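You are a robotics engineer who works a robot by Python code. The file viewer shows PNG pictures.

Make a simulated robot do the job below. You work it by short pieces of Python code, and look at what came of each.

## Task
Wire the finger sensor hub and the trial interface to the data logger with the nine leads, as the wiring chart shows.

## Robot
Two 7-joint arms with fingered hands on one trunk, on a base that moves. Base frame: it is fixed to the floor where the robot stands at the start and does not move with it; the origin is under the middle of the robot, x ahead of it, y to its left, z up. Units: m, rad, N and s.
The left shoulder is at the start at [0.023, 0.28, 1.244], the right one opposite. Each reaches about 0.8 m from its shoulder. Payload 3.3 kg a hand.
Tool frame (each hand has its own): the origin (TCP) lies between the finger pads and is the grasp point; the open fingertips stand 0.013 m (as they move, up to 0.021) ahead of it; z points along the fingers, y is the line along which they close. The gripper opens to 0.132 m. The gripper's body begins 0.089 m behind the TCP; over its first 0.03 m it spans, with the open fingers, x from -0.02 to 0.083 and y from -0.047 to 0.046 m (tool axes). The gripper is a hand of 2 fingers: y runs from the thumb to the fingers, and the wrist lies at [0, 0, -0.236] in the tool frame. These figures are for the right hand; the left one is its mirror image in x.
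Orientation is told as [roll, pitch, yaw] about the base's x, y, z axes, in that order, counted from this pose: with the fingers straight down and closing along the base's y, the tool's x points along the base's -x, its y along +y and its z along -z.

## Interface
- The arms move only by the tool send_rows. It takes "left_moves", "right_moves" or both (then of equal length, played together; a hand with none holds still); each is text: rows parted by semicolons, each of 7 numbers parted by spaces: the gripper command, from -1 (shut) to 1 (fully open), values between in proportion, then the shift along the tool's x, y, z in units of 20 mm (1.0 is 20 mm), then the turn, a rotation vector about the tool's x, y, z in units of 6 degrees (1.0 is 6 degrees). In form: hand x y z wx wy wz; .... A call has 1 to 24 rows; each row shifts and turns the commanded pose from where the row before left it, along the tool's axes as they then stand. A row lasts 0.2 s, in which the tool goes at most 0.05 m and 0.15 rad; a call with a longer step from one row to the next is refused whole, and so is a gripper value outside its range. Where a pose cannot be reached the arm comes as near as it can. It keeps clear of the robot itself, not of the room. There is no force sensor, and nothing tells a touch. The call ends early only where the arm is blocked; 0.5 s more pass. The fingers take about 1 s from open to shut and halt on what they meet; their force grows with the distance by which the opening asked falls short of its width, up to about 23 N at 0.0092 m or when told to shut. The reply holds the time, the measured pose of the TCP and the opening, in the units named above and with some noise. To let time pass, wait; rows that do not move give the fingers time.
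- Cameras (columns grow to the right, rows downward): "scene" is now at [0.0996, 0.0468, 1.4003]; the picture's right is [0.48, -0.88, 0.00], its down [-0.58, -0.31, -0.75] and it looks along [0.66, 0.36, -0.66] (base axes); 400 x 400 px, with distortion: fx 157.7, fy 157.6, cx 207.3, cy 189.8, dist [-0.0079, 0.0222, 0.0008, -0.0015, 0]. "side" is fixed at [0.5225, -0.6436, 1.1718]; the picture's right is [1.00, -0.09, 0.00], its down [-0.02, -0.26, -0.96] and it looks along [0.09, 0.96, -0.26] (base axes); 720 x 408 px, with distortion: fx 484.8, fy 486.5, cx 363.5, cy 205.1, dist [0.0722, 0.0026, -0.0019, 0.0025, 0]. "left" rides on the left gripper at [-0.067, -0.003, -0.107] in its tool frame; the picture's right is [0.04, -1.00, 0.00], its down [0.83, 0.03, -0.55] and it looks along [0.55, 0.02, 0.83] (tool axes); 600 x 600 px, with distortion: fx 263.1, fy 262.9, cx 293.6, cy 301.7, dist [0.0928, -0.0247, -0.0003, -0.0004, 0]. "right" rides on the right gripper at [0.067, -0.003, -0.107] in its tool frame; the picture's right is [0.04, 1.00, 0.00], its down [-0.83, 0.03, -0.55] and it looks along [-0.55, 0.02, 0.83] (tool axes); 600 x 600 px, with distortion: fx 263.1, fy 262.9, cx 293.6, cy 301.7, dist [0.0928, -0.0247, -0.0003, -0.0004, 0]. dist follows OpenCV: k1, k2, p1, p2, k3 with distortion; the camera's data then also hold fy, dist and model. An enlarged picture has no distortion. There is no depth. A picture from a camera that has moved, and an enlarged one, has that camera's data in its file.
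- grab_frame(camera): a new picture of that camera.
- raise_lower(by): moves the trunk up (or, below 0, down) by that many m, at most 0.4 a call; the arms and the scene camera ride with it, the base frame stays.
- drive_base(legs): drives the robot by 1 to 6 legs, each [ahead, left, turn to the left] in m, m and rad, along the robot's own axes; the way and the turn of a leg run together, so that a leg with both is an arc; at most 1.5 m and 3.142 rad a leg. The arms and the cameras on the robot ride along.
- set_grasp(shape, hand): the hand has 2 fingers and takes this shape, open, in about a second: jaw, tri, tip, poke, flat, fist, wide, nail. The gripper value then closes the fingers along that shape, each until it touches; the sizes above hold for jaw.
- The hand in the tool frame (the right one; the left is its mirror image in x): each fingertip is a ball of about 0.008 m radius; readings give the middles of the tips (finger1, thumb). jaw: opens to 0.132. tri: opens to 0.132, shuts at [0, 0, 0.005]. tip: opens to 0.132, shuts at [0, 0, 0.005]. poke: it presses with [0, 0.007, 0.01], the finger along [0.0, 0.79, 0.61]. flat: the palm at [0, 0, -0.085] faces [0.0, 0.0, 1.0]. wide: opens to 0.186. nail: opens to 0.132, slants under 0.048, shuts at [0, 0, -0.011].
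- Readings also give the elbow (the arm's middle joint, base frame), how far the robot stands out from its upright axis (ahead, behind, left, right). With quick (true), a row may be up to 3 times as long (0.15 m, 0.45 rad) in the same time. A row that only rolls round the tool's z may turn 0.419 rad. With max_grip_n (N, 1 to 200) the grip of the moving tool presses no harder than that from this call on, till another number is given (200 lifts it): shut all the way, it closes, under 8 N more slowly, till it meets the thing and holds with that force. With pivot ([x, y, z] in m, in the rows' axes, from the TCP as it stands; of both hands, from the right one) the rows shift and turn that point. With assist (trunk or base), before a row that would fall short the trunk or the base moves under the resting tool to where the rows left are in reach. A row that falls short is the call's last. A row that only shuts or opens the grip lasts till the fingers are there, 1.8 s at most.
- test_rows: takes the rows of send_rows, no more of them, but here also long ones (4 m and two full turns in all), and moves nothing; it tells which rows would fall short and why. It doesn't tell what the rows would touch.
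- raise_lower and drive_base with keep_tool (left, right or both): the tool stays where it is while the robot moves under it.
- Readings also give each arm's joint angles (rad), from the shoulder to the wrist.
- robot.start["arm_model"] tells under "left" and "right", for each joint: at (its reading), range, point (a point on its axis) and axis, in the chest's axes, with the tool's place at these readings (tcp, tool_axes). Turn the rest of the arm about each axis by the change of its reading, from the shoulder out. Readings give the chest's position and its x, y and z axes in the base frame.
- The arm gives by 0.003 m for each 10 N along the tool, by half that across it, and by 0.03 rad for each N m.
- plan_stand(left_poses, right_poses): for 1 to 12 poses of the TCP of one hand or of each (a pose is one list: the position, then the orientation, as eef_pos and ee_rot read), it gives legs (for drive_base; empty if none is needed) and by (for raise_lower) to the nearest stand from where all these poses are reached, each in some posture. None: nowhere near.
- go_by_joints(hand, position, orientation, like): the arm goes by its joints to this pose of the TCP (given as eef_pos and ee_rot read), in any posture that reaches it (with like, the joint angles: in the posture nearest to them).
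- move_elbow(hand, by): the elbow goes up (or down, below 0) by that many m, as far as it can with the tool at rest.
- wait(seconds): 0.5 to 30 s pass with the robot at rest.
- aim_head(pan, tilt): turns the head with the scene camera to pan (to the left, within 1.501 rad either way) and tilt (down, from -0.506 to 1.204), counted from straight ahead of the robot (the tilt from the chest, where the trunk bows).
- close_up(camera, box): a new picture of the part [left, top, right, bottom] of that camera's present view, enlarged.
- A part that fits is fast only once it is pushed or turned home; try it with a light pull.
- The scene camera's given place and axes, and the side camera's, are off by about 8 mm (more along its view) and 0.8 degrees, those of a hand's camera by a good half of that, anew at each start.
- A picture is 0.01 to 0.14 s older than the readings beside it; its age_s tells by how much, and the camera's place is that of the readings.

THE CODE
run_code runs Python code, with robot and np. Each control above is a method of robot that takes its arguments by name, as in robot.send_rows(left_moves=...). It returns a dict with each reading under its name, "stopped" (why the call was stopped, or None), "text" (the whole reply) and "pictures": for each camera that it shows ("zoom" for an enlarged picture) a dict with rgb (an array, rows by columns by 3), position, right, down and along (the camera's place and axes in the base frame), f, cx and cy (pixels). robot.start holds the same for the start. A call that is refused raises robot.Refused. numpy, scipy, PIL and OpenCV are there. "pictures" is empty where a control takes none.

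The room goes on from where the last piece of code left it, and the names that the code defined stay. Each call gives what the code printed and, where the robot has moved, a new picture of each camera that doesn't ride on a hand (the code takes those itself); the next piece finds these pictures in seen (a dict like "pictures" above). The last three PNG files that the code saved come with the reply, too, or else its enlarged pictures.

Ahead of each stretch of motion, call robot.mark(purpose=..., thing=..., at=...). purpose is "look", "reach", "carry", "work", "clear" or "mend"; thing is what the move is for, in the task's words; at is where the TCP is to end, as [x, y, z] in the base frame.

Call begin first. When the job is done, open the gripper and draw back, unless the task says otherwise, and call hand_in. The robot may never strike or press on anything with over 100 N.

Request:
begin()

```text
The code runs in /workdir/runs/start0.
clock: 0.0
left_eef_pos: [0.3095, 0.444, 1.1103]
left_ee_rot: [-0.003, 0.001, 0.0]
left_grip_width: 0.132
left_shape: jaw
left_fingertips: [[0.0004, 0.0736, 0.0049], [-0.0008, -0.0753, 0.0058]]
left_joint angles: [-0.164, 2.436, 0.152, 1.988, -1.051, 0.71, -2.375]
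left_elbow: [0.0903, 0.4679, 1.461]
right_eef_pos: [0.2832, 0.0192, 1.0941]
right_ee_rot: [0.0, 0.001, -0.001]
right_grip_width: 0.1319
right_shape: jaw
right_fingertips: [[-0.0006, 0.074, 0.0047], [0.0003, -0.0738, 0.0043]]
right_joint angles: [2.155, -0.208, -1.546, 1.574, -1.461, 0.555, 1.819]
right_elbow: [0.2583, -0.1918, 1.3932]
trunk travel left (down, up): [-0.525, 0.236]
robot x, y, heading: [-0.0024, -0.0038, -0.002]
stands out: [0.401, 0.28, 0.542, 0.339]
chest position: [0.0071, 0.0022, 1.2443]
chest axes: [[0.9998, 0.0, -0.0175], [0.0, 1.0, -0.0021], [0.0175, 0.0021, 0.9998]]
head pan, tilt: [0.496, 0.719]
at 0 s; pictures: scene, side
```

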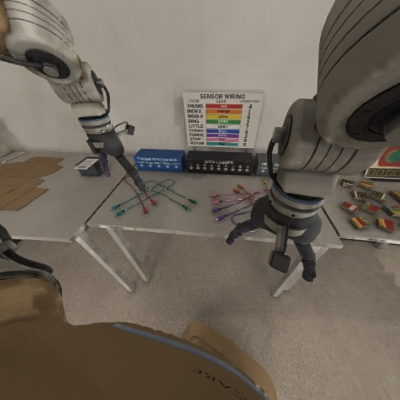

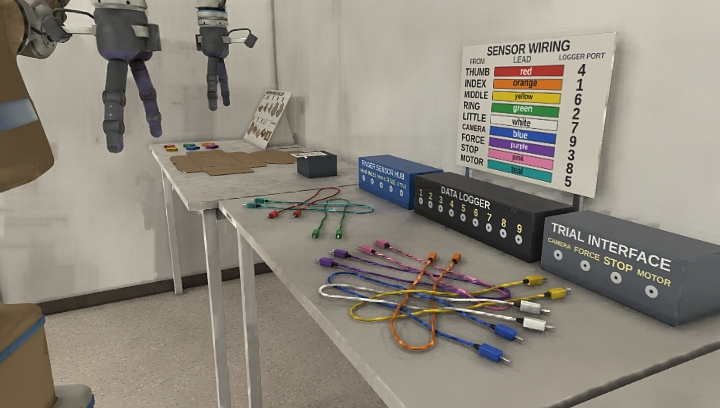

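```python
print(robot.start.keys())
print(robot.start['text'])
print(robot.start['arm_model'])
for k,v in robot.start['pictures'].items():
    print(k,{a:b for a,b in v.items() if a!='rgb'})
from PIL import Image
def save(p,name):
    Image.fromarray(p['rgb']).save(name)
r=robot.close_up(camera='side',box=[440,20,640,220]); 
print(r.keys()); print(r['pictures'].keys())
z=r['pictures']['zoom']; print({a:b for a,b in z.items() if a!='rgb'}, z['rgb'].shape)
save(z,'a.png')
r=robot.close_up(camera='side',box=[300,210,600,390]); save(r['pictures']['zoom'],'b.png')
r=robot.close_up(camera='side',box=[230,140,440,260]); save(r['pictures']['zoom'],'c.png')
```

```text
dict_keys(['stopped', 'text', 'clock', 'left_eef_pos', 'left_ee_rot', 'left_grip_width', 'left_shape', 'left_fingertips', 'left_joint angles', 'left_elbow', 'right_eef_pos', 'right_ee_rot', 'right_grip_width', 'right_shape', 'right_fingertips', 'right_joint angles', 'right_elbow', 'trunk travel left (down, up)', 'robot x, y, heading', 'stands out', 'chest position', 'chest axes', 'head pan, tilt', 'pictures', 'arm_model'])
clock: 0.0
left_eef_pos: [0.3095, 0.444, 1.1103]
left_ee_rot: [-0.003, 0.001, 0.0]
left_grip_width: 0.132
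left_shape: jaw
left_fingertips: [[0.0004, 0.0736, 0.0049], [-0.0008, -0.0753, 0.0058]]
left_joint angles: [-0.164, 2.436, 0.152, 1.988, -1.051, 0.71, -2.375]
left_elbow: [0.0903, 0.4679, 1.461]
right_eef_pos: [0.2832, 0.0192, 1.0941]
right_ee_rot: [0.0, 0.001, -0.001]
right_grip_width: 0.1319
right_shape: jaw
right_fingertips: [[-0.0006, 0.074, 0.0047], [0.0003, -0.0738, 0.0043]]
right_joint angles: [2.155, -0.208, -1.546, 1.574, -1.461, 0.555, 1.819]
right_elbow: [0.2583, -0.1918, 1.3932]
trunk travel left (down, up): [-0.525, 0.236]
robot x, y, heading: [-0.0024, -0.0038, -0.002]
stands out: [0.401, 0.28, 0.542, 0.339]
chest position: [0.0071, 0.0022, 1.2443]
chest axes: [[0.9998, 0.0, -0.0175], [0.0, 1.0, -0.0021], [0.0175, 0.0021, 0.9998]]
head pan, tilt: [0.496, 0.719]
{'left': {'at': [-0.16371, 2.43683, 0.15115, 1.98776, -1.05016, 0.70983, -2.37574], 'range': [[-1.15192, 2.96706], [-0.40143, 2.56563], [-2.56563, 2.56563], [0.03491, 2.51327], [-1.46608, 1.46608], [-2.00713, 2.00713], [-3.00197, 3.00197]], 'point': [[0.0164, 0.2115, 0.0014], [0.0164, 0.2776, 0.0015], [0.027, 0.334, 0.0673], [0.0799, 0.4625, 0.2191], [0.2642, 0.4054, 0.1662], [0.2972, 0.4388, 0.1133], [0.2983, 0.439, 0.0583]], 'axis': [[0.0, -1.0, -0.0021], [0.9871, 0.0004, -0.1601], [-0.1219, -0.6463, -0.7533], [0.0461, 0.7545, -0.6547], [-0.513, -0.5445, -0.6636], [-0.7206, 0.6932, -0.0117], [-0.0195, -0.0033, 0.9998]], 'slides': [False, False, False, False, False, False, False], 'tcp': [0.3018, 0.4396, -0.123], 'tool_axes': [[-0.9998, 0.0001, -0.0195], [0.0, 1.0, 0.0033], [0.0195, 0.0033, -0.9998]]}, 'right': {'at': [2.15583, -0.20717, -1.54671, 1.57376, -1.46102, 0.55414, 1.81933], 'range': [[-1.15192, 2.96706], [-0.40143, 2.56563], [-2.56563, 2.56563], [0.03491, 2.51327], [-1.46608, 1.46608], [-2.00713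, 2.00713], [-3.00197, 3.00197]], 'point': [[0.0164, -0.2168, 0.0005], [0.0164, -0.2829, 0.0003], [0.0875, -0.265, 0.0478], [0.2483, -0.1956, 0.1559], [0.2343, 0.0039, 0.1527], [0.2716, 0.0133, 0.0933], [0.2727, 0.0135, 0.0383]], 'axis': [[0.0, -1.0, -0.0021], [0.5546, 0.0018, -0.8321], [0.8143, 0.2046, 0.5432], [-0.5503, -0.0254, 0.8346], [0.8138, 0.2075, 0.5429], [-0.2461, 0.9692, -0.0015], [0.0195, 0.0034, -0.9998]], 'slides': [False, False, False, False, False, False, False], 'tcp': [0.2762, 0.0141, -0.143], 'tool_axes': [[-0.9998, -0.0001, -0.0195], [-0.0001, 1.0, 0.0034], [0.0195, 0.0034, -0.9998]]}}
scene {'position': array([0.0996, 0.0468, 1.4003]), 'right': array([ 4.757e-01, -8.796e-01,  5.000e-04]), 'down': array([-0.5815, -0.3149, -0.7501]), 'along': array([ 0.6599,  0.3566, -0.6613]), 'f': 157.7, 'cx': 207.3, 'cy': 189.8, 'fy': 157.6, 'dist': array([-0.0079,  0.0222,  0.0008, -0.0015,  0.    ]), 'model': 'radial', 'age_s': 0.104}
right {'position': array([0.216 , 0.0156, 1.2018]), 'right': array([-0.0408,  0.9992, -0.0024]), 'down': array([0.8325, 0.0354, 0.553 ]), 'along': array([ 0.5526,  0.0207, -0.8332]), 'f': 263.1, 'cx': 293.6, 'cy': 301.7, 'fy': 262.9, 'dist': array([ 0.0928, -0.0247, -0.0003, -0.0004,  0.    ]), 'model': 'radial', 'age_s': 0.118}
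left {'position': array([0.3757, 0.4407, 1.2184]), 'right': array([-0.0405, -0.9992,  0.0018]), 'down': array([-0.8324,  0.0347,  0.553 ]), 'along': array([-0.5526,  0.021 , -0.8332]), 'f': 263.1, 'cx': 293.6, 'cy': 301.7, 'fy': 262.9, 'dist': array([ 0.0928, -0.0247, -0.0003, -0.0004,  0.    ]), 'model': 'radial', 'age_s': 0.097}
side {'position': array([ 0.5225, -0.6436,  1.1718]), 'right': array([ 0.9961, -0.0883,  0.    ]), 'down': array([-0.0234, -0.2638, -0.9643]), 'along': array([ 0.0851,  0.9605, -0.2649]), 'f': 484.8, 'cx': 363.5, 'cy': 205.1, 'fy': 486.5, 'dist': array([ 0.0722,  0.0026, -0.0019,  0.0025,  0.    ]), 'model': 'radial', 'age_s': 0.123}
dict_keys(['stopped', 'text', '2.09 times; it has an f, cx and cy of its own', 'pictures'])
dict_keys(['zoom'])
{'position': array([ 0.5225, -0.6436,  1.1718]), 'right': array([ 0.9961, -0.0883,  0.    ]), 'down': array([-0.0234, -0.2638, -0.9643]), 'along': array([ 0.0851,  0.9605, -0.2649]), 'f': 1014.9, 'cx': -0.8, 'cy': 380.3, 'age_s': 0.123} (411, 720, 3)
at 0 s; pictures: a.png, b.png, c.png
```

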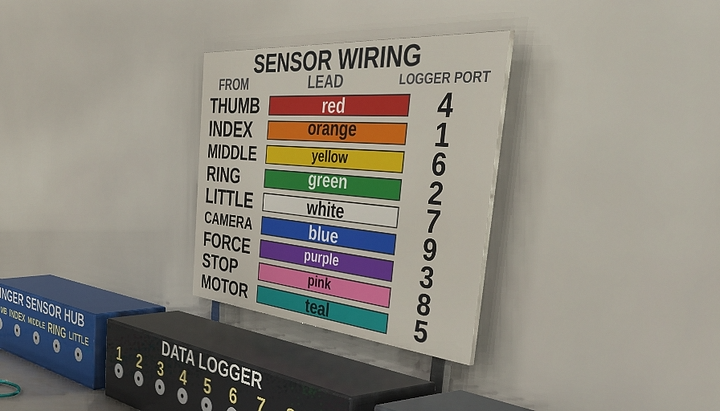

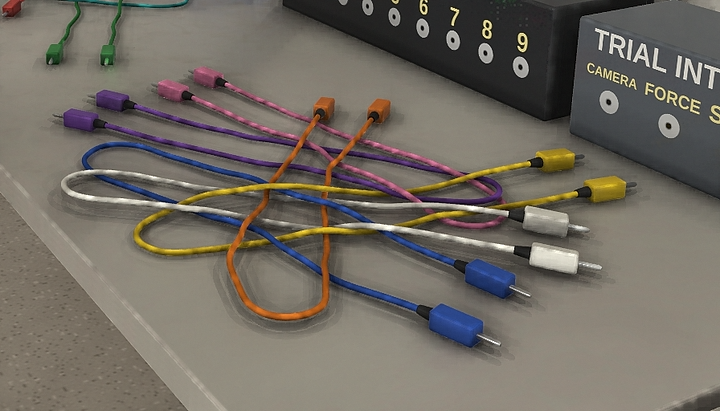

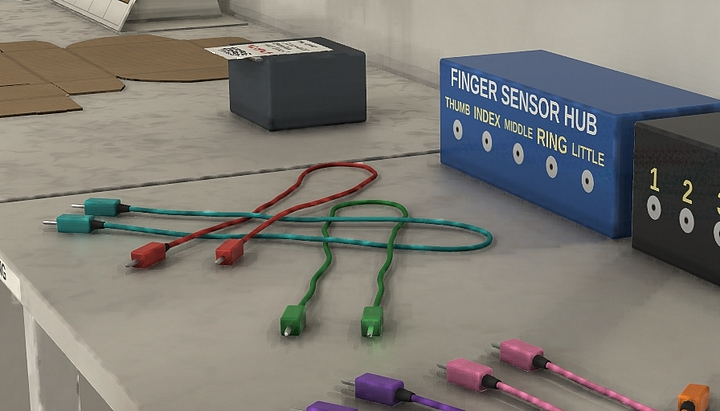

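```python
r=robot.close_up(camera='scene',box=[95,130,295,250]); z=r['pictures']['zoom'];save(z,'a.png'); print(r['text'],{a:b for a,b in z.items() if a!='rgb'}, z['rgb'].shape)
r=robot.grab_frame(camera='left'); save(r['pictures']['left'],'b.png')
r=robot.grab_frame(camera='right'); save(r['pictures']['right'],'c.png')
```

```text
2.00 times; it has an f, cx and cy of its own {'position': array([0.0996, 0.0468, 1.4003]), 'right': array([ 4.757e-01, -8.796e-01,  5.000e-04]), 'down': array([-0.5815, -0.3149, -0.7501]), 'along': array([ 0.6599,  0.3566, -0.6613]), 'f': 315.9, 'cx': 223.8, 'cy': 199.7, 'age_s': 0.104} (400, 400, 3)
at 0 s; pictures: a.png, b.png, c.png
```

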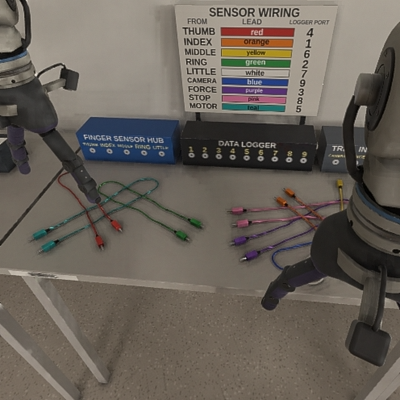

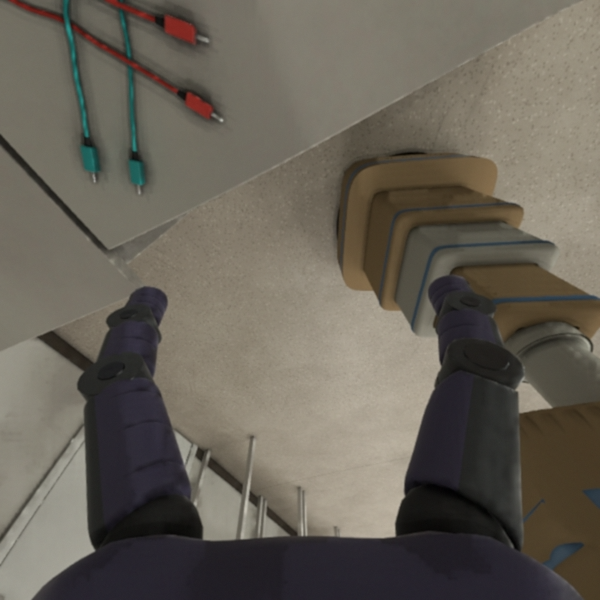

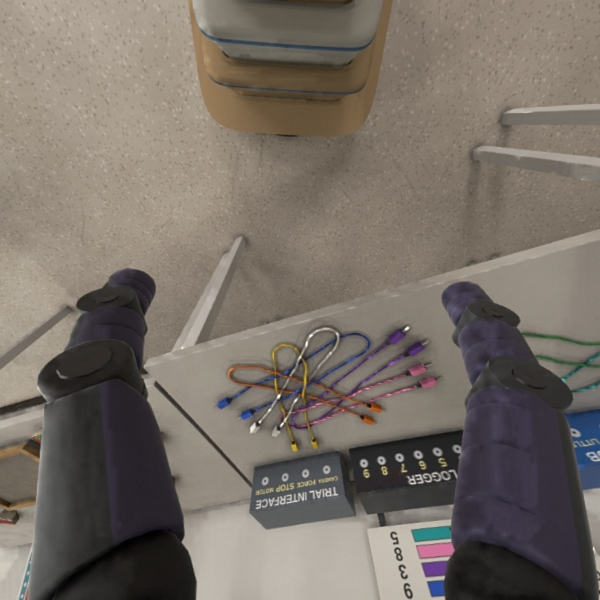

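```python
import cv2, pickle
from scipy.spatial.transform import Rotation as Rot
np.set_printoptions(precision=4,suppress=True,linewidth=160)
def Kd(p):
    K=np.array([[p['f'],0,p['cx']],[0,p.get('fy',p['f']),p['cy']],[0,0,1.]])
    return K,np.array(p.get('dist',np.zeros(5)),float)
def camR(p):
    R=np.array([p['right'],p['down'],p['along']],float).T
    U,S,Vt=np.linalg.svd(R); return U@Vt
def ray(p,uv):
    K,d=Kd(p)
    n=cv2.undistortPointsIter(np.array([[uv]],float),K,d,None,None,(3,50,1e-9))[0,0]
    v=camR(p)@np.array([n[0],n[1],1.]); return np.array(p['position'],float),v/np.linalg.norm(v)
def proj(p,X):
    K,d=Kd(p); X=np.atleast_2d(X).astype(float)
    Xc=(X-p['position'])@camR(p)
    return cv2.projectPoints(Xc,np.zeros(3),np.zeros(3),K,d)[0][:,0]
def onz(p,uv,z):
    o,v=ray(p,uv); return o+v*(z-o[2])/v[2]
def tri(obs):
    A=np.zeros((3,3));b=np.zeros(3)
    rs=[ray(p,uv) for p,uv in obs]
    for o,v in rs:
        M=np.eye(3)-np.outer(v,v);A+=M;b+=M@o
    X=np.linalg.solve(A,b)
    return X,[np.linalg.norm(np.cross(X-o,v)) for o,v in rs]
def zoom(cam,box,name=None):
    z=robot.close_up(camera=cam,box=[int(b) for b in box])['pictures']['zoom']
    if name: save(z,name)
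    return z
Z={}
Z['s_trial']=zoom('side',[530,200,720,330],'a.png')
Z['s_log']=zoom('side',[405,170,565,270],'b.png')
Z['r_boxes']=zoom('right',[240,410,470,540],'c.png')
for k,z in Z.items(): print(k,z['rgb'].shape,z['f'])
```

```text
s_trial (411, 720, 3) 1560.6
s_log (411, 720, 3) 2004.9
r_boxes (600, 600, 3) 712.3
at 0 s; pictures: a.png, b.png, c.png
```

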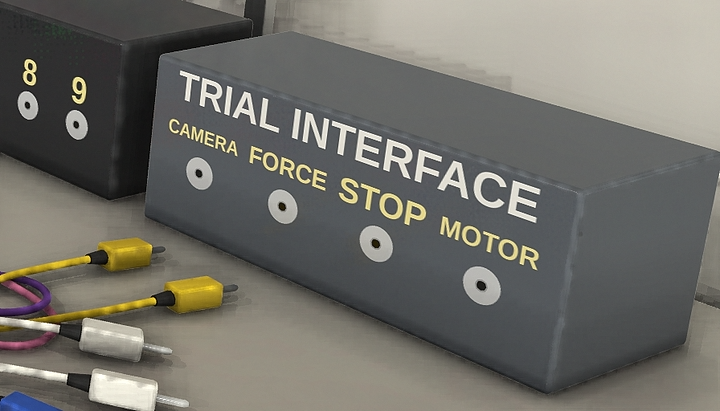

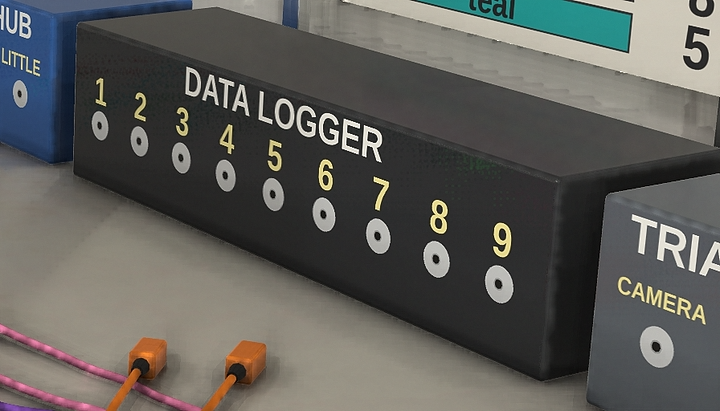

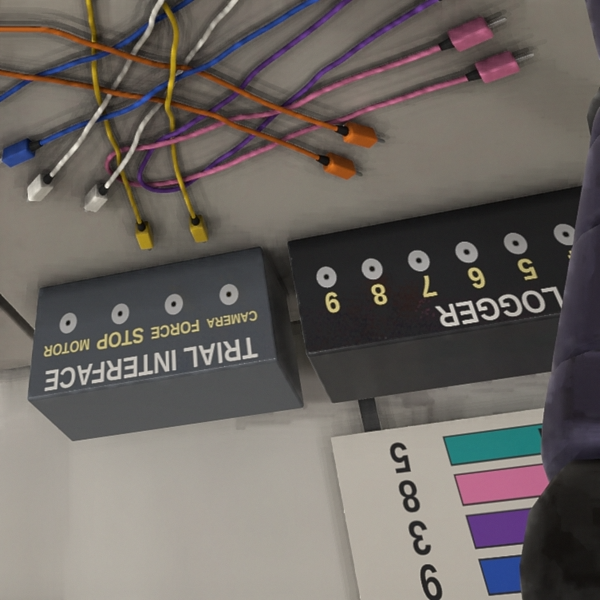

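```python
from scipy import ndimage as ndi
def disc(p,uv,r=20,show=False):
    im=p['rgb'].astype(float); g=im.min(2)
    u,v=int(round(uv[0])),int(round(uv[1]))
    x0,y0=max(u-r,0),max(v-r,0)
    w=g[y0:v+r+1,x0:u+r+1]
    hi=np.percentile(w,93); lo=np.percentile(w,25)
    m=ndi.binary_fill_holes(w>(hi+lo)/2)
    lab,n=ndi.label(m)
    l=lab[v-y0,u-x0]
    if l==0:
        idx=ndi.distance_transform_edt(lab==0,return_indices=True)[1]
        l=lab[idx[0][v-y0,u-x0],idx[1][v-y0,u-x0]]
    ys,xs=np.nonzero(lab==l)
    return np.array([xs.mean()+x0,ys.mean()+y0]),len(xs)
Z['s_hub']=zoom('side',[345,150,425,215],'a.png')
Z['c_hub']=zoom('scene',[130,135,200,190],'b.png')
Z['c_log']=zoom('scene',[182,135,272,190],'c.png')
```

```text
at 0 s; pictures: a.png, b.png, c.png
```

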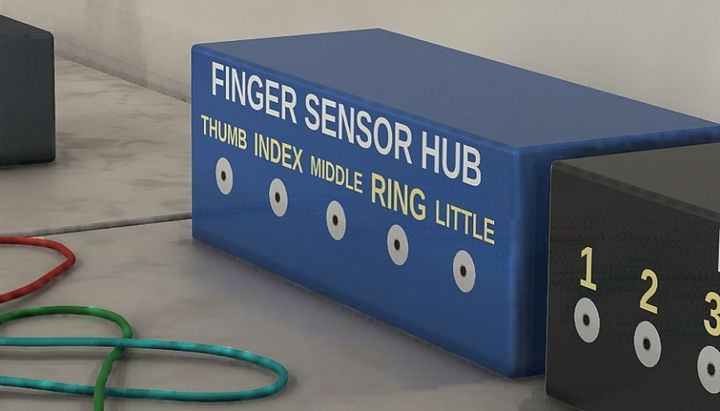

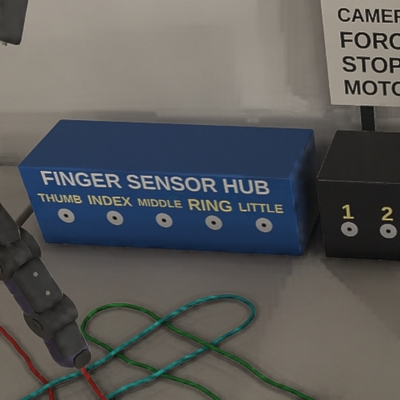

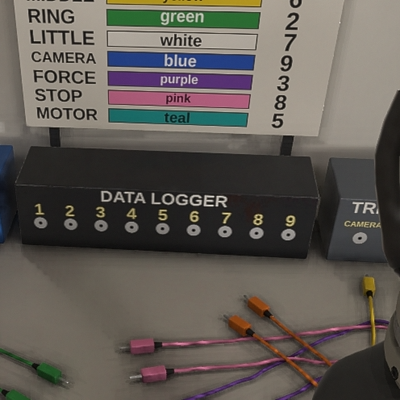

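```python
obs={}
def add(name,zk,uv,r):
    c,n=disc(Z[zk],uv,r); obs.setdefault(name,[]).append((zk,c))
    if np.linalg.norm(c-uv)>4: print('warn',name,zk,c,uv,n)
hub=['THUMB','INDEX','MIDDLE','RING','LITTLE']; tr=['CAMERA','FORCE','STOP','MOTOR']; lg=[str(i) for i in range(1,10)]
for n,uv in zip(hub,[(224,176),(278,197),(336,220),(398,245),(464,271)]): add(n,'s_hub',uv,24)
for n,uv in zip(hub,[(66,216),(115,218),(164,220),(214,223),(264,225)]): add(n,'c_hub',uv,11)
for n,uv in zip(lg,[(100,126),(139,141),(181,158),(225,176),(273,194),(324,214),(378,236),(436,259),(499,284)]): add(n,'s_log',uv,21)
for n,uv in zip(lg,[(41,223),(71,225),(101,226),(132,228),(163,229),(194,230),(225,232),(257,233),(289,235)]): add(n,'c_log',uv,9)
for n,uv in zip(tr,[(199,173),(283,207),(376,243),(482,286)]): add(n,'s_trial',uv,24)
add('CAMERA','c_log',(360,238),9)
for n,uv in zip(tr,[(229,294),(174,304),(121,313),(69,322)]): add(n,'r_boxes',uv,14)
for n,uv in zip(['9','8','7','6','5'],[(326,277),(372,269),(419,260),(467,252),(515,243)]): add(n,'r_boxes',uv,14)
S0={}
for n in hub+lg+tr:
    X,e=tri([(Z[k],c) for k,c in obs[n]]); S0[n]=X; print(n,X,np.round(e,4))
```

```text
THUMB [0.6523 0.8187 0.8562] [0.0002 0.0002]
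INDEX [0.6735 0.7668 0.8568] [0.0006 0.0006]
MIDDLE [0.6946 0.7152 0.8574] [0.0009 0.0009]
RING [0.7155 0.6632 0.858 ] [0.0011 0.0011]
LITTLE [0.7366 0.6112 0.8587] [0.0014 0.0014]
1 [0.7717 0.5241 0.8599] [0.0019 0.0019]
2 [0.7876 0.4849 0.8604] [0.0021 0.0021]
3 [0.8033 0.4457 0.8611] [0.0024 0.0024]
4 [0.819  0.4065 0.8615] [0.0024 0.0024]
5 [0.8352 0.368  0.8639] [0.0045 0.0013 0.0038]
6 [0.8508 0.3288 0.8644] [0.0047 0.0015 0.0038]
7 [0.8665 0.2897 0.8649] [0.0049 0.0018 0.0035]
8 [0.882  0.2505 0.8655] [0.005  0.0021 0.0035]
9 [0.8976 0.2115 0.8661] [0.0052 0.0023 0.0033]
CAMERA [0.9318 0.1246 0.8675] [0.0055 0.0028 0.003 ]
FORCE [0.9512 0.0741 0.867 ] [0.0043 0.0043]
STOP [0.971  0.0232 0.8677] [0.0043 0.0043]
MOTOR [ 0.9907 -0.0276  0.8685] [0.0043 0.0043]
at 0 s; pictures: none, as the robot has not moved
```

```python
Z['s_pile1']=zoom('side',[310,235,450,325],'a.png')
Z['s_pile2']=zoom('side',[420,250,580,370],'b.png')
Z['r_pile']=zoom('right',[210,280,450,480],'c.png')
```

```text
at 0 s; pictures: a.png, b.png, c.png
```

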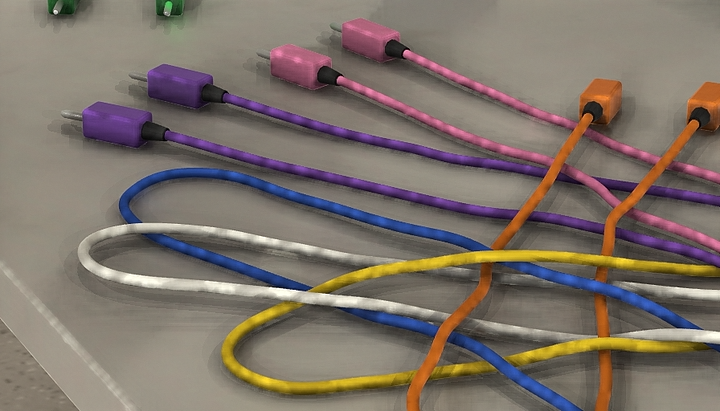

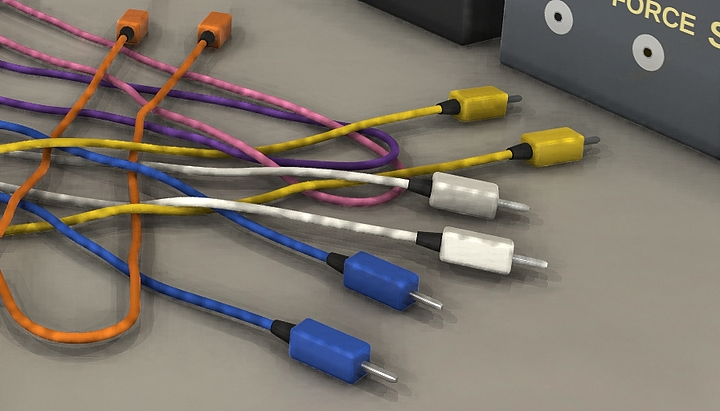

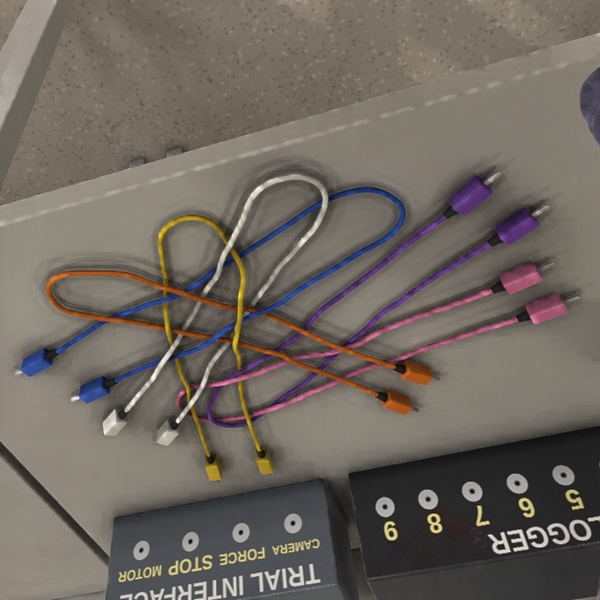

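```python
Z['r_x1']=zoom('right',[260,345,360,445],'a.png')
Z['s_x1']=zoom('side',[380,265,500,333],'b.png')
Z['s_x2']=zoom('side',[240,180,380,250],'c.png')
```

```text
at 0 s; pictures: a.png, b.png, c.png
```

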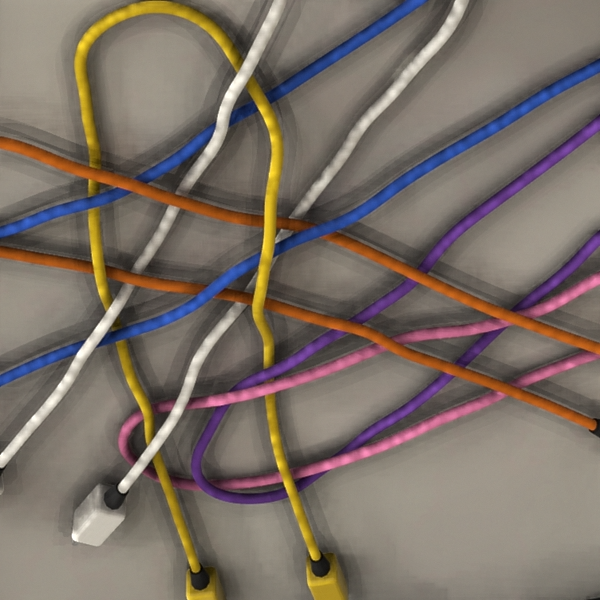

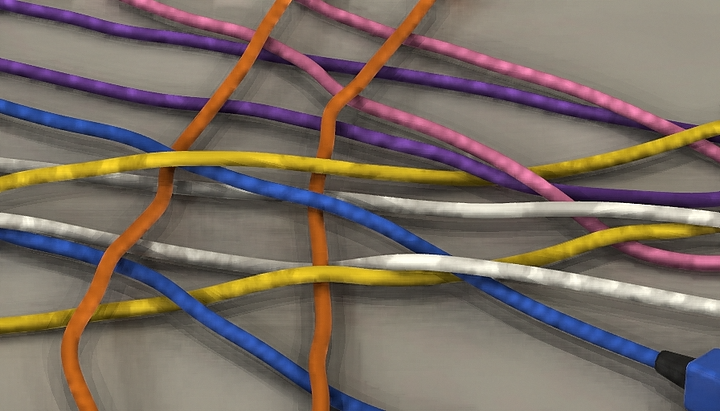

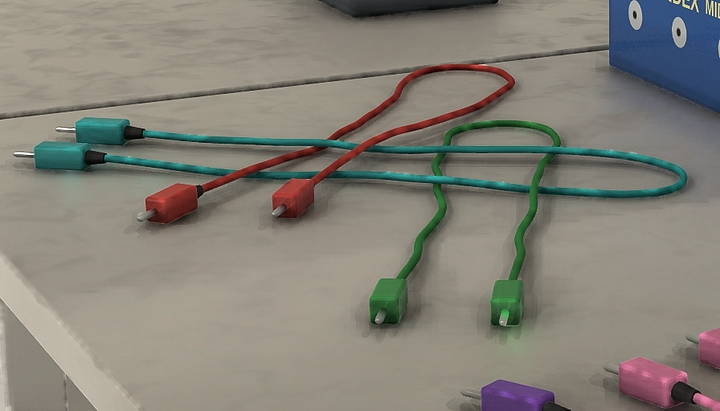

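```python
from scipy.optimize import least_squares
# plug-body centres / pin tips seen in two cameras
pts={
 'pur1':[('s_pile1',(62,115)),('r_pile',(499,173))],
 'pur2':[('s_pile1',(129,76)),('r_pile',(549,206))],
 'pnk1':[('s_pile1',(257,54)),('r_pile',(555,264))],
 'pnk2':[('s_pile1',(329,27)),('r_pile',(580,296))],
 'blu1':[('s_pile2',(398,380)),('r_pile',(15,374))],
 'blu2':[('s_pile2',(442,307)),('r_pile',(71,400))],
 'org1':[('s_pile2',(124,38)),('r_pile',(398,368))],
 'org2':[('s_pile2',(203,41)),('r_pile',(381,397))],
 'yel1':[('s_pile2',(440,108)),('r_pile',(259,449))],
 'yel2':[('s_pile2',(511,153)),('r_pile',(209,455))],
}
for n,o in pts.items():
    X,e=tri([(Z[k],c) for k,c in o]); print(n,X,np.round(e,4))
allobs={n:[(k,np.array(c,float)) for k,c in o] for n,o in {**obs,**pts}.items()}
Z['l0']=robot.start['pictures']['left']; Z['r0']=robot.start['pictures']['right']; Z['c0']=robot.start['pictures']['scene']; Z['s0']=robot.start['pictures']['side']
Z['l_pile']=zoom('left',[40,0,260,220],'a.png')
Z['c_pile']=zoom('scene',[105,170,205,230],'b.png')
```

```text
pur1 [0.5088 0.2309 0.8264] [0.0031 0.0031]
pur2 [0.5377 0.2761 0.8261] [0.0035 0.0035]
pnk1 [0.5958 0.299  0.8267] [0.0042 0.0042]
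pnk2 [0.6316 0.3313 0.8269] [0.004 0.004]
blu1 [ 0.7474 -0.1382  0.8346] [0.0025 0.0025]
blu2 [ 0.7831 -0.0914  0.8347] [0.0031 0.0031]
org1 [0.7249 0.1992 0.8319] [0.0042 0.0042]
org2 [0.7669 0.1916 0.8321] [0.0047 0.0047]
yel1 [0.8561 0.0872 0.8346] [0.0033 0.0033]
yel2 [0.8701 0.0386 0.8336] [0.0037 0.0037]
at 0 s; pictures: a.png, b.png
```

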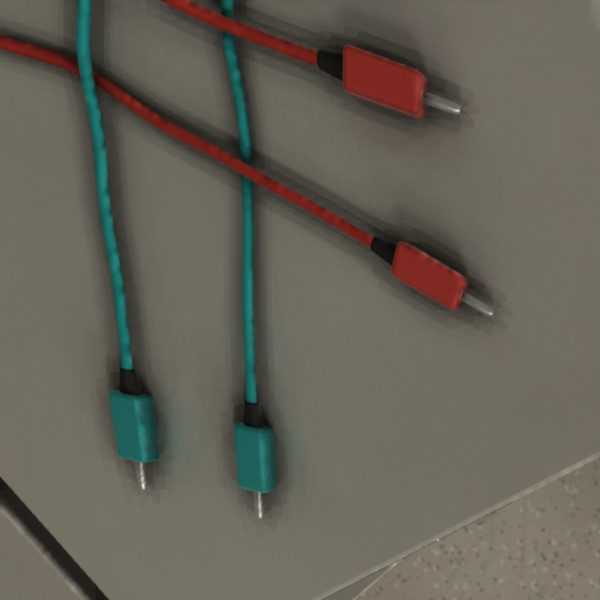

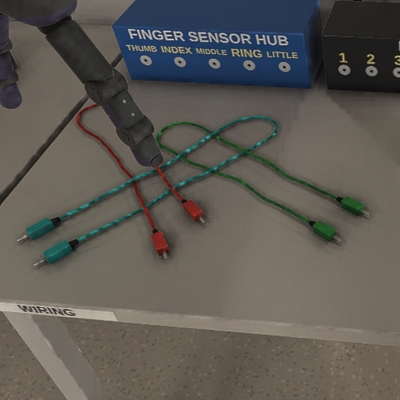

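```python
more={
 'teal1':[('l_pile',(261,516)),('s_x2',(14,154)),('c_pile',(35,266))],
 'teal2':[('l_pile',(143,488)),('s_x2',(56,130)),('c_pile',(18,241))],
 'red1':[('l_pile',(492,313)),('s_x2',(140,217)),('c_pile',(166,259))],
 'red2':[('l_pile',(459,108)),('s_x2',(276,213)),('c_pile',(204,223))],
 'grn1':[('s_x2',(378,320)),('c_pile',(341,242))],
 'grn2':[('s_x2',(504,322)),('c_pile',(369,216))],
}
for n,o in more.items(): allobs[n]=[(k,np.array(c,float)) for k,c in o]
allobs['pnk1'].append(('c_log',np.array([128,378.]))); allobs['pnk2'].append(('c_log',np.array([118,349.])))
allobs['org1'].append(('c_log',np.array([249,332.]))); allobs['org2'].append(('c_log',np.array([266,314.])))
def corr(p,d):
    q=dict(p); R=camR(p)
    q['position']=np.array(p['position'])+R@d[:3]
    R2=R@Rot.from_rotvec(d[3:]).as_matrix()
    q['right'],q['down'],q['along']=R2.T; return q
names=list(allobs); cams='sclr'
X0=np.array([tri([(Z[k],c) for k,c in allobs[n]])[0] for n in names])
socks=hub+lg+tr
def res(x):
    D=x[:24].reshape(4,6); zs,zp=x[24:26]; X=x[26:].reshape(-1,3); r=[]
    C={k:corr(Z[k],D[cams.index(k[0])]) for k in Z}
    for i,n in enumerate(names):
        for k,c in allobs[n]:
            r+=list((proj(C[k],X[i])[0]-c)/(0.5 if n in socks else 1.5))
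        r.append((X[i,2]-(zs if n in socks else zp))/(0.0002 if n in socks else 0.001))
    for j,s in enumerate([1,1,.55,.55]):
        r+=list(D[j,:3]/(0.005*s))+list(D[j,3:]/(0.008*s))
    return np.array(r)
sol=least_squares(res,np.r_[np.zeros(24),0.86,0.83,X0.ravel()],x_scale=0.01)
D0=sol.x[:24].reshape(4,6); print(D0, sol.x[24:26], np.sqrt(np.mean(sol.fun**2)))
P=dict(zip(names,sol.x[26:].reshape(-1,3)))
A=np.array([P[n] for n in socks]); dvec=np.linalg.svd(A[:,:2]-A[:,:2].mean(0))[2][0]; dvec*=np.sign(dvec[1])
TH=np.arctan2(-dvec[0],dvec[1]); print('heading',TH,np.degrees(TH))
U=np.array([np.cos(TH),np.sin(TH),0]);W=np.array([-np.sin(TH),np.cos(TH),0])
for n in names: print(n,P[n],'uw',round(P[n]@U,4),round(P[n]@W,4))
```

```text
[[-0.006  -0.0053 -0.0028  0.0028 -0.0004  0.0065]
 [ 0.0008 -0.0038  0.0024 -0.0049 -0.0081  0.0135]
 [-0.0005  0.0006 -0.003   0.0011  0.0005 -0.0033]
 [-0.0006 -0.0033  0.0038  0.0027  0.0074  0.0014]] [0.8665 0.8343] 0.41997554963506584
heading 0.3859444120354103 22.112985936287064
THUMB [0.6458 0.8154 0.8666] uw 0.9053 0.5123
INDEX [0.6667 0.7641 0.8666] uw 0.9053 0.4569
MIDDLE [0.6876 0.7129 0.8665] uw 0.9054 0.4016
RING [0.7084 0.6616 0.8665] uw 0.9053 0.3463
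LITTLE [0.7294 0.6102 0.8665] uw 0.9054 0.2908
1 [0.7643 0.5243 0.8665] uw 0.9055 0.198
2 [0.7801 0.4855 0.8665] uw 0.9055 0.1562
3 [0.7958 0.4468 0.8665] uw 0.9054 0.1144
4 [0.8115 0.408  0.8665] uw 0.9054 0.0725
5 [0.8273 0.3692 0.8665] uw 0.9054 0.0306
6 [0.843  0.3306 0.8665] uw 0.9054 -0.0111
7 [0.8587 0.2918 0.8665] uw 0.9054 -0.0529
8 [0.8744 0.2531 0.8665] uw 0.9054 -0.0947
9 [0.8902 0.2145 0.8665] uw 0.9055 -0.1364
CAMERA [0.925  0.1286 0.8666] uw 0.9053 -0.2291
FORCE [0.9455 0.0782 0.8666] uw 0.9054 -0.2835
STOP [0.966  0.0277 0.8666] uw 0.9053 -0.338
MOTOR [ 0.9864 -0.0227  0.8666] uw 0.9053 -0.3923
pur1 [0.4999 0.2282 0.8342] uw 0.549 0.0233
pur2 [0.5286 0.2726 0.8339] uw 0.5924 0.0536
pnk1 [0.5864 0.2962 0.8335] uw 0.6548 0.0537
pnk2 [0.6223 0.3283 0.8336] uw 0.7001 0.0699
blu1 [ 0.7413 -0.1321  0.8342] uw 0.637 -0.4014
blu2 [ 0.7769 -0.0858  0.8343] uw 0.6874 -0.372
org1 [0.7168 0.2014 0.8348] uw 0.7399 -0.0832
org2 [0.759  0.1942 0.8344] uw 0.7762 -0.1058
yel1 [0.8497 0.0916 0.835 ] uw 0.8217 -0.235
yel2 [0.8634 0.0426 0.8341] uw 0.816 -0.2856
teal1 [0.3028 0.6508 0.8346] uw 0.5255 0.489
teal2 [0.3176 0.7021 0.8343] uw 0.5586 0.5309
red1 [0.3802 0.5248 0.8348] uw 0.5497 0.343
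red2 [0.4446 0.5255 0.8344] uw 0.6097 0.3195
grn1 [0.4958 0.3598 0.8347] uw 0.5947 0.1467
grn2 [0.5485 0.3524 0.8344] uw 0.6408 0.12
at 0 s; pictures: none, as the robot has not moved
```

```python
C={k:corr(Z[k],D0[cams.index(k[0])]) for k in Z}
ZT=0.8265
def uw(X): return np.array([X@U,X@W,X[2]])
def B(u,w,z): return u*U+w*W+np.array([0,0,z])
def onu(p,uv,u0):
    o,v=ray(p,uv); return o+v*(u0-o@U)/(v@U)
print('edge',uw(onz(C['r_pile'],(0,222),ZT)),uw(onz(C['r_pile'],(600,52),ZT)),uw(onz(C['l0'],(300,152),ZT)))
print('side edges',uw(onz(C['l0'],(107,250),ZT)),uw(onz(C['l0'],(0,137),ZT)),uw(onz(C['r0'],(160,385),ZT)),uw(onz(C['r0'],(245,480),ZT)))
for uv in [(160,56),(145,216),(580,192),(548,392)]: print('trial',uw(onu(C['s_trial'],uv,0.9054)))
print('back',uw(onz(C['s_trial'],(292,31),0.9135)))
for uv in [(77,22),(74,175),(557,180),(542,380)]: print('log',uw(onu(C['s_log'],uv,0.9054)))
for uv in [(192,45),(192,237),(520,150),(512,378)]: print('hub',uw(onu(C['s_hub'],uv,0.9054)))
print('disc',uw(onu(C['s_trial'],(482,267),0.9054))-uw(onu(C['s_trial'],(482,305),0.9054)),'hole',uw(onu(C['s_trial'],(482,281),0.9054))-uw(onu(C['s_trial'],(482,291),0.9054)))
# plug size
a=[onz(C['l_pile'],uv,z) for uv,z in [((459,108),.8345),((425,101),.8345),((318,61),.8345),((343,67),.8345)]]
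print([np.linalg.norm(a[0]-x) for x in a])
def top(p,z,ur=(0.42,1.0),wr=(0.65,-0.55),s=1000):
    us=np.arange(ur[1],ur[0],-1/s); ws=np.arange(wr[0],wr[1],-1/s)
    UU,WW=np.meshgrid(us,ws,indexing='ij')
    X=UU[...,None]*U+WW[...,None]*W+np.array([0,0,z])
    Xf=X.reshape(-1,3); Xc=(Xf-p['position'])@camR(p)
    K,d=Kd(p); x=Xc[:,0]/Xc[:,2]; y=Xc[:,1]/Xc[:,2]; r2=x*x+y*y; k=1+d[0]*r2+d[1]*r2*r2
    xd=x*k+2*d[2]*x*y+d[3]*(r2+2*x*x); yd=y*k+d[2]*(r2+2*y*y)+2*d[3]*x*y
    mu=K[0,0]*xd+K[0,2]; mv=K[1,1]*yd+K[1,2]; bad=(Xc[:,2]<0.01)|(r2>3.2); mu[bad]=-10
    return cv2.remap(p['rgb'],mu.reshape(UU.shape).astype('f4'),mv.reshape(UU.shape).astype('f4'),cv2.INTER_LINEAR)
def grid(im,ur,wr,s,step=0.1):
    im=im.copy()
    for u in np.arange(np.ceil(ur[0]/step)*step,ur[1],step):
        y=int(round((ur[1]-u)*s)); cv2.line(im,(0,y),(12,y),(255,255,0),1); cv2.putText(im,'%.2f'%u,(14,y+4),0,0.4,(255,255,0),1)
        for w in np.arange(np.ceil(wr[1]/step)*step,wr[0],step):
            x=int(round((wr[0]-w)*s)); cv2.drawMarker(im,(x,y),(255,255,255),cv2.MARKER_CROSS,5,1)
    for w in np.arange(np.ceil(wr[1]/step)*step,wr[0],step):
        x=int(round((wr[0]-w)*s)); cv2.putText(im,'%.2f'%w,(x-15,im.shape[0]-5),0,0.4,(255,255,0),1)
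    return im
Z['s_R']=zoom('side',[300,215,600,385]); Z['s_L']=Z['s_x2']
C={k:corr(Z[k],D0[cams.index(k[0])]) for k in Z}
im=np.zeros_like(top(C['s0'],0.83))
for k in ['s0','s_R','s_x2','c_pile','r_pile']:
    t=top(C[k],0.83); m=t.sum(2)>0; m=ndi.binary_erosion(m,iterations=3); im[m]=t[m]
Image.fromarray(grid(im,(0.42,1.0),(0.65,-0.55),1000)).save('a.png')
```

```text
edge [ 0.4788 -0.3294  0.8265] [0.4792 0.0961 0.8265] [0.4835 0.2719 0.8265]
side edges [0.4816 0.5962 0.8265] [0.6382 0.598  0.8265] [ 0.5363 -0.474   0.8265] [ 0.9642 -0.4829  0.8265]
trial [ 0.9054 -0.1946  0.9248]
trial [ 0.9054 -0.1947  0.8286]
trial [ 0.9054 -0.428   0.925 ]
trial [ 0.9054 -0.4291  0.8299]
back [ 1.0475 -0.1679  0.9135]
log [0.9054 0.2254 0.9258]
log [0.9054 0.225  0.8279]
log [ 0.9054 -0.1662  0.9247]
log [ 0.9054 -0.1677  0.8293]
hub [0.9054 0.5458 0.9255]
hub [0.9054 0.5477 0.8287]
hub [0.9054 0.2487 0.9261]
hub [0.9054 0.2515 0.8291]
disc [-0.      0.0027  0.0179] hole [0.     0.0007 0.0047]
[np.float64(0.0), np.float64(0.012564496919754886), np.float64(0.05120156082108531), np.float64(0.042317145664545835)]
at 0 s; pictures: a.png
```

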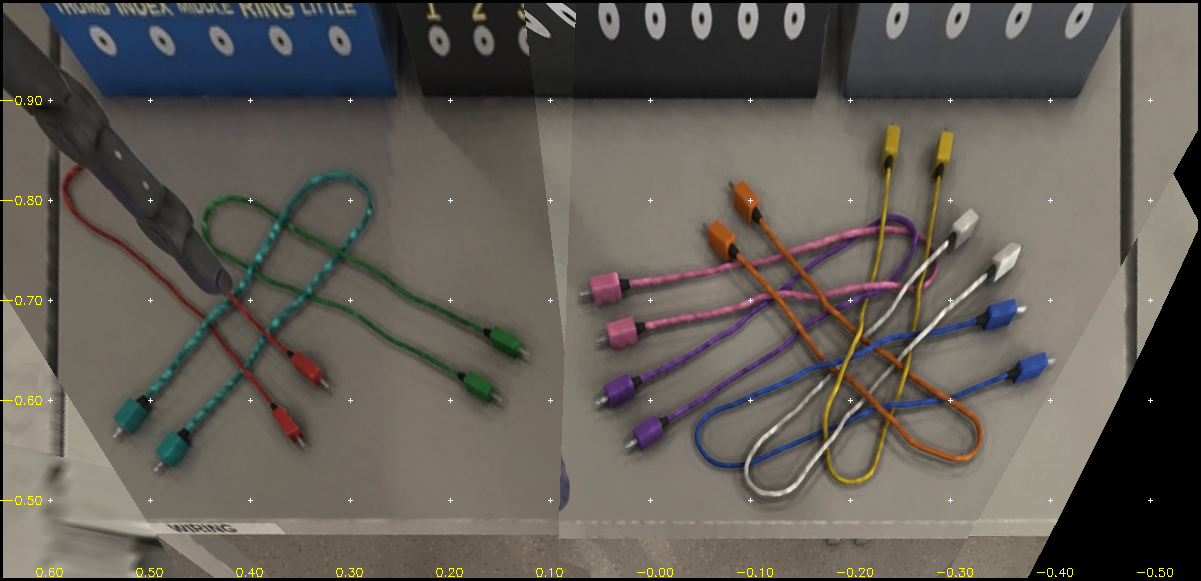

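```python
AM=robot.start['arm_model']
R0=np.diag([-1.,1,-1])
def rv(a,t):
    x,y,z=a; c,s=np.cos(t),np.sin(t); C_=1-c
    return np.array([[c+x*x*C_,x*y*C_-z*s,x*z*C_+y*s],[y*x*C_+z*s,c+y*y*C_,y*z*C_-x*s],[z*x*C_-y*s,z*y*C_+x*s,c+z*z*C_]])
MD={}
for h in ['left','right']:
    m=AM[h]; ax=np.array(m['axis'],float); ax/=np.linalg.norm(ax,axis=1)[:,None]
    Ta=np.array(m['tool_axes'],float).T; u_,s_,v_=np.linalg.svd(Ta)
    MD[h]=dict(at=np.array(m['at']),pt=np.array(m['point'],float),ax=ax,tcp=np.array(m['tcp'],float),R=u_@v_,rng=np.array(m['range']))
def fk(h,q,jac=False):
    m=MD[h]; R=np.eye(3); t=np.zeros(3); ps=[];axs=[]
    for i in range(7):
        ps.append(R@m['pt'][i]+t); axs.append(R@m['ax'][i])
        Ri=rv(m['ax'][i],q[i]-m['at'][i]); t=R@(m['pt'][i]-Ri@m['pt'][i])+t; R=R@Ri
    p=R@m['tcp']+t; Rt=R@m['R']
    if jac:
        ps=np.array(ps);axs=np.array(axs)
        return p,Rt,np.vstack([np.cross(axs,p-ps).T,axs.T]),ps
    return p,Rt
def ik(h,p,R,q0,it=80,mar=0.03,cen=0.0):
    m=MD[h]; q=np.array(q0,float); lo=m['rng'][:,0]+mar; hi=m['rng'][:,1]-mar; mid=(lo+hi)/2; half=(hi-lo)/2
    for k in range(it):
        pp,RR,J,_=fk(h,q,True)
        e=np.r_[p-pp,0.25*Rot.from_matrix(R@RR.T).as_rotvec()]; J=J.copy(); J[3:]*=0.25
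        if np.linalg.norm(e)<2e-4 and (cen==0 or k>it-10): break
        Jp=J.T@np.linalg.inv(J@J.T+1e-4*np.eye(6)); dq=Jp@e
        if cen and k<it-10: dq+=(np.eye(7)-Jp@J)@(-cen*((q-mid)/half)**5)
        dq*=min(1,0.35/max(np.abs(dq).max(),1e-9)); q=np.clip(q+dq,lo,hi)
    pp,RR=fk(h,q); return q,np.linalg.norm(p-pp)+0.25*np.linalg.norm(Rot.from_matrix(R@RR.T).as_rotvec())
def Rz(a): return rv((0,0,1),a)
def Ry(a): return rv((0,1,0),a)
def toolR(h,yaw,tilt):
    # pin direction 'yaw' (base), fingers lean toward the pin by tilt, camera on the cable side
    R=Rz(yaw)@Ry(-tilt)@R0
    return R if h=='right' else R@Rz(np.pi)
def rpy(R): return Rot.from_matrix(R@R0.T).as_euler('xyz')
def Rof(e): return Rot.from_euler('xyz',e).as_matrix()@R0
print(toolR('right',0,0.3)); 
rng=np.random.default_rng(0)
def sols(h,p,R,n=12):
    out=[]
    for i in range(n):
        m=MD[h]; q0=rng.uniform(m['rng'][:,0],m['rng'][:,1])*0.8
        q,e=ik(h,p,R,q0,it=90,cen=0.3)
        if e<1e-3 and all(np.abs(q-o).max()>0.25 for o in out): out.append(q)
    return out
for dx in [0.25,0.4,0.57]:
  for dy in [-0.45,-0.28,0,0.15]:
    for dz in [-0.378,-0.28]:
        s=sols('right',np.array([dx,dy,dz]),toolR('right',0,np.radians(20)),n=8)
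        print(dx,dy,dz,[ (np.round(q,2).tolist(),np.round(fk('right',q,True)[3][3],2).tolist()) for q in s[:3]])
```

```text
[[-0.9553  0.      0.2955]
 [ 0.      1.      0.    ]
 [-0.2955  0.     -0.9553]]
0.25 -0.45 -0.378 [([0.01, 1.75, -0.73, 2.32, -0.56, -0.49, 0.44], [0.04, -0.57, 0.03]), ([-0.75, 1.23, 0.51, 2.31, -1.2, -0.52, 0.38], [-0.02, -0.56, -0.08]), ([0.59, 1.69, -1.21, 2.32, -0.7, -0.49, 0.43], [0.02, -0.58, 0.01])]
0.25 -0.45 -0.28 []
0.25 -0.28 -0.378 []
0.25 -0.28 -0.28 []
0.25 0 -0.378 []
0.25 0 -0.28 []
0.25 0.15 -0.378 []
0.25 0.15 -0.28 []
0.4 -0.45 -0.378 [([1.14, 1.25, -1.4, 1.79, -1.05, -0.35, 0.43], [0.13, -0.55, -0.05]), ([0.38, -0.08, 0.78, 1.86, -0.32, -1.84, -2.04], [0.14, -0.28, -0.26]), ([-1.04, 2.23, 0.23, 1.86, -0.38, -0.16, 0.76], [0.19, -0.51, 0.07])]
0.4 -0.45 -0.28 [([-0.68, 2.14, 0.29, 1.98, -0.72, -0.02, 0.77], [0.14, -0.52, 0.11]), ([2.0, -0.1, 2.08, 1.94, 1.07, -0.1, 1.35], [0.29, -0.28, 0.11]), ([1.73, 1.28, -1.73, 1.92, -1.27, -0.17, 0.62], [0.13, -0.55, 0.01])]
0.4 -0.28 -0.378 [([0.14, 0.1, -0.14, 2.04, 0.25, -1.83, -1.66], [0.08, -0.31, -0.28]), ([1.47, 0.77, -1.83, 1.99, -1.16, -0.52, 1.15], [0.24, -0.47, -0.03])]
0.4 -0.28 -0.28 [([1.89, 0.75, -1.98, 2.15, -1.22, -0.24, 1.35], [0.24, -0.46, 0.06]), ([-0.99, 2.53, 0.76, 2.17, -0.9, -0.19, 1.41], [0.24, -0.43, 0.12])]
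0.4 0 -0.378 [([0.53, -0.17, -0.98, 1.52, 0.3, -1.77, -0.88], [0.17, -0.21, -0.24]), ([1.51, -0.24, -1.9, 1.34, -1.26, -0.33, 1.59], [0.29, -0.19, -0.02])]
0.4 0 -0.28 [([1.89, -0.24, -1.94, 1.53, -1.21, -0.01, 1.77], [0.28, -0.19, 0.08])]
0.4 0.15 -0.378 []
0.4 0.15 -0.28 []
0.57 -0.45 -0.378 [([1.48, 0.15, 2.03, 0.58, 1.0, 0.06, 2.29], [0.3, -0.35, -0.04]), ([1.03, 0.5, -0.22, 0.55, -1.03, -0.94, -0.79], [0.25, -0.42, -0.11]), ([1.36, 0.57, -1.54, 0.54, -1.03, -0.01, -0.04], [0.27, -0.42, -0.05])]
0.57 -0.45 -0.28 [([1.74, 0.08, 2.04, 0.82, 1.11, 0.17, 2.16], [0.3, -0.33, 0.04]), ([1.64, 0.65, -1.73, 0.76, -1.18, 0.07, 0.14], [0.26, -0.44, 0.01]), ([1.21, 0.51, -0.11, 0.57, -1.36, -1.15, -0.56], [0.27, -0.42, -0.06])]
0.57 -0.28 -0.378 [([1.37, 0.4, -1.55, 0.91, -1.1, -0.27, 0.44], [0.29, -0.37, -0.05]), ([0.81, 0.15, -0.06, 0.99, -0.94, -1.38, -0.66], [0.25, -0.32, -0.18]), ([0.7, 0.03, 0.02, 1.16, -0.28, -1.51, -1.32], [0.23, -0.29, -0.2])]
0.57 -0.28 -0.28 [([1.69, 0.42, -1.82, 1.09, -1.17, -0.03, 0.69], [0.29, -0.38, 0.03]), ([0.85, -0.04, 0.21, 1.26, -0.64, -1.8, -1.11], [0.25, -0.28, -0.17])]
0.57 0 -0.378 []
0.57 0 -0.28 []
0.57 0.15 -0.378 []
0.57 0.15 -0.28 []
at 0 s; pictures: none, as the robot has not moved
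```

```python
qn={'right':np.array([1.64,0.5,-1.73,1.1,-1.1,-0.1,0.7])}
def feas(h,p,R,seeds):
    best=None
    for q0 in seeds:
        q,e=ik(h,p,R,q0,it=60,cen=0.2,mar=0.05)
        if e<1e-3: return q
    return None
for tilt in [15,22]:
  for dz in [-0.378,-0.30,-0.24]:
    print('tilt',tilt,'dz',dz)
    for dx in [0.45,0.5,0.54,0.58]:
        s=''
        for dy in np.arange(0.15,-0.71,-0.05):
            q=feas('right',np.array([dx,dy,dz]),toolR('right',0,np.radians(tilt)),[qn['right'],[1.9,-0.2,-1.9,1.4,-1.2,0,1.7]])
            s+=' ... ' if q is None else ' %.1f '%q[3]
        print(dx,s)
print('     ',' '.join('%4.2f'%abs(d) for d in np.arange(0.15,-0.71,-0.05)))
Z['s_rob']=zoom('side',[0,0,300,408],'a.png')
```

```text
tilt 15 dz -0.378
0.45  ...  ...  ...  0.9  1.2  1.4  1.5  1.6  1.6  1.6  1.6  1.6  1.4  1.3  1.1  0.7  0.4  ... 
0.5  ...  ...  ...  ...  0.7  1.0  1.2  1.3  1.3  1.3  1.3  1.2  1.1  0.9  0.6  0.3  ...  ... 
0.54  ...  ...  ...  ...  ...  0.5  0.8  0.9  1.0  1.0  1.0  0.9  0.7  0.4  ...  ...  ...  ... 
0.58  ...  ...  ...  ...  ...  ...  0.4  0.4  0.5  0.5  0.4  0.4  ...  ...  ...  ...  ...  ... 
tilt 15 dz -0.3
0.45  ...  ...  ...  1.1  1.3  1.5  1.6  1.7  1.8  1.8  1.7  1.7  1.6  1.4  1.2  0.9  0.4  ... 
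0.5  ...  ...  ...  ...  1.0  1.2  1.3  1.4  1.5  1.5  1.4  1.4  1.2  1.0  0.7  0.4  ...  ... 
0.54  ...  ...  ...  ...  ...  0.8  1.0  1.1  1.2  1.2  1.1  1.0  0.9  0.6  0.4  ...  ...  ... 
0.58  ...  ...  ...  ...  ...  ...  0.5  0.6  0.7  0.7  0.6  0.5  0.4  ...  ...  ...  ...  ... 
tilt 15 dz -0.24
0.45  ...  ...  ...  1.2  1.4  1.6  1.7  1.8  1.8  1.8  1.8  1.7  1.6  1.4  1.2  0.9  0.4  ... 
0.5  ...  ...  ...  ...  1.0  1.2  1.4  1.5  1.5  1.5  1.5  1.4  1.2  1.1  0.7  0.4  ...  ... 
0.54  ...  ...  ...  ...  ...  0.8  1.0  1.1  1.2  1.2  1.2  1.1  0.9  0.6  ...  ...  ...  ... 
0.58  ...  ...  ...  ...  ...  ...  0.6  0.7  0.7  0.7  0.7  0.5  0.5  ...  ...  ...  ...  ... 
tilt 22 dz -0.378
0.45  ...  ...  ...  1.1  1.3  1.5  1.6  1.7  1.8  1.8  1.8  1.7  1.6  1.5  1.3  1.0  0.6  ... 
0.5  ...  ...  ...  0.6  1.0  1.2  1.4  1.4  1.5  1.5  1.5  1.4  1.3  1.2  0.9  0.5  ...  ... 
0.54  ...  ...  ...  ...  0.6  0.9  1.1  1.2  1.2  1.2  1.2  1.1  1.0  0.8  0.5  ...  ...  ... 
0.58  ...  ...  ...  ...  ...  0.3  0.6  0.8  0.9  0.9  0.9  0.8  0.5  0.4  ...  ...  ...  ... 
tilt 22 dz -0.3
0.45  ...  ...  ...  1.3  1.5  1.7  1.8  1.9  1.9  1.9  1.9  1.8  1.7  1.6  1.4  1.1  0.7  0.3 
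0.5  ...  ...  ...  0.9  1.2  1.4  1.5  1.6  1.6  1.6  1.6  1.5  1.4  1.3  1.0  0.7  0.3  ... 
0.54  ...  ...  ...  ...  0.8  1.1  1.2  1.3  1.4  1.4  1.3  1.3  1.1  1.0  0.6  0.4  ...  ... 
0.58  ...  ...  ...  ...  ...  0.5  0.8  1.0  1.0  1.1  1.0  0.9  0.7  0.5  ...  ...  ...  ... 
tilt 22 dz -0.24
0.45  ...  ...  ...  1.3  1.5  1.7  1.8  1.9  1.9  2.0  1.9  1.8  1.7  1.6  1.4  1.1  0.7  ... 
0.5  ...  ...  ...  1.0  1.2  1.4  1.5  1.6  1.7  1.7  1.6  1.6  1.5  1.3  1.1  0.7  0.4  ... 
0.54  ...  ...  ...  ...  0.9  1.1  1.3  1.4  1.4  1.4  1.4  1.3  1.2  1.0  0.6  0.4  ...  ... 
0.58  ...  ...  ...  ...  ...  0.7  0.9  1.0  1.1  1.1  1.1  1.0  0.8  0.5  ...  ...  ...  ... 
      0.15 0.10 0.05 0.00 0.05 0.10 0.15 0.20 0.25 0.30 0.35 0.40 0.45 0.50 0.55 0.60 0.65 0.70
at 0 s; pictures: a.png
```

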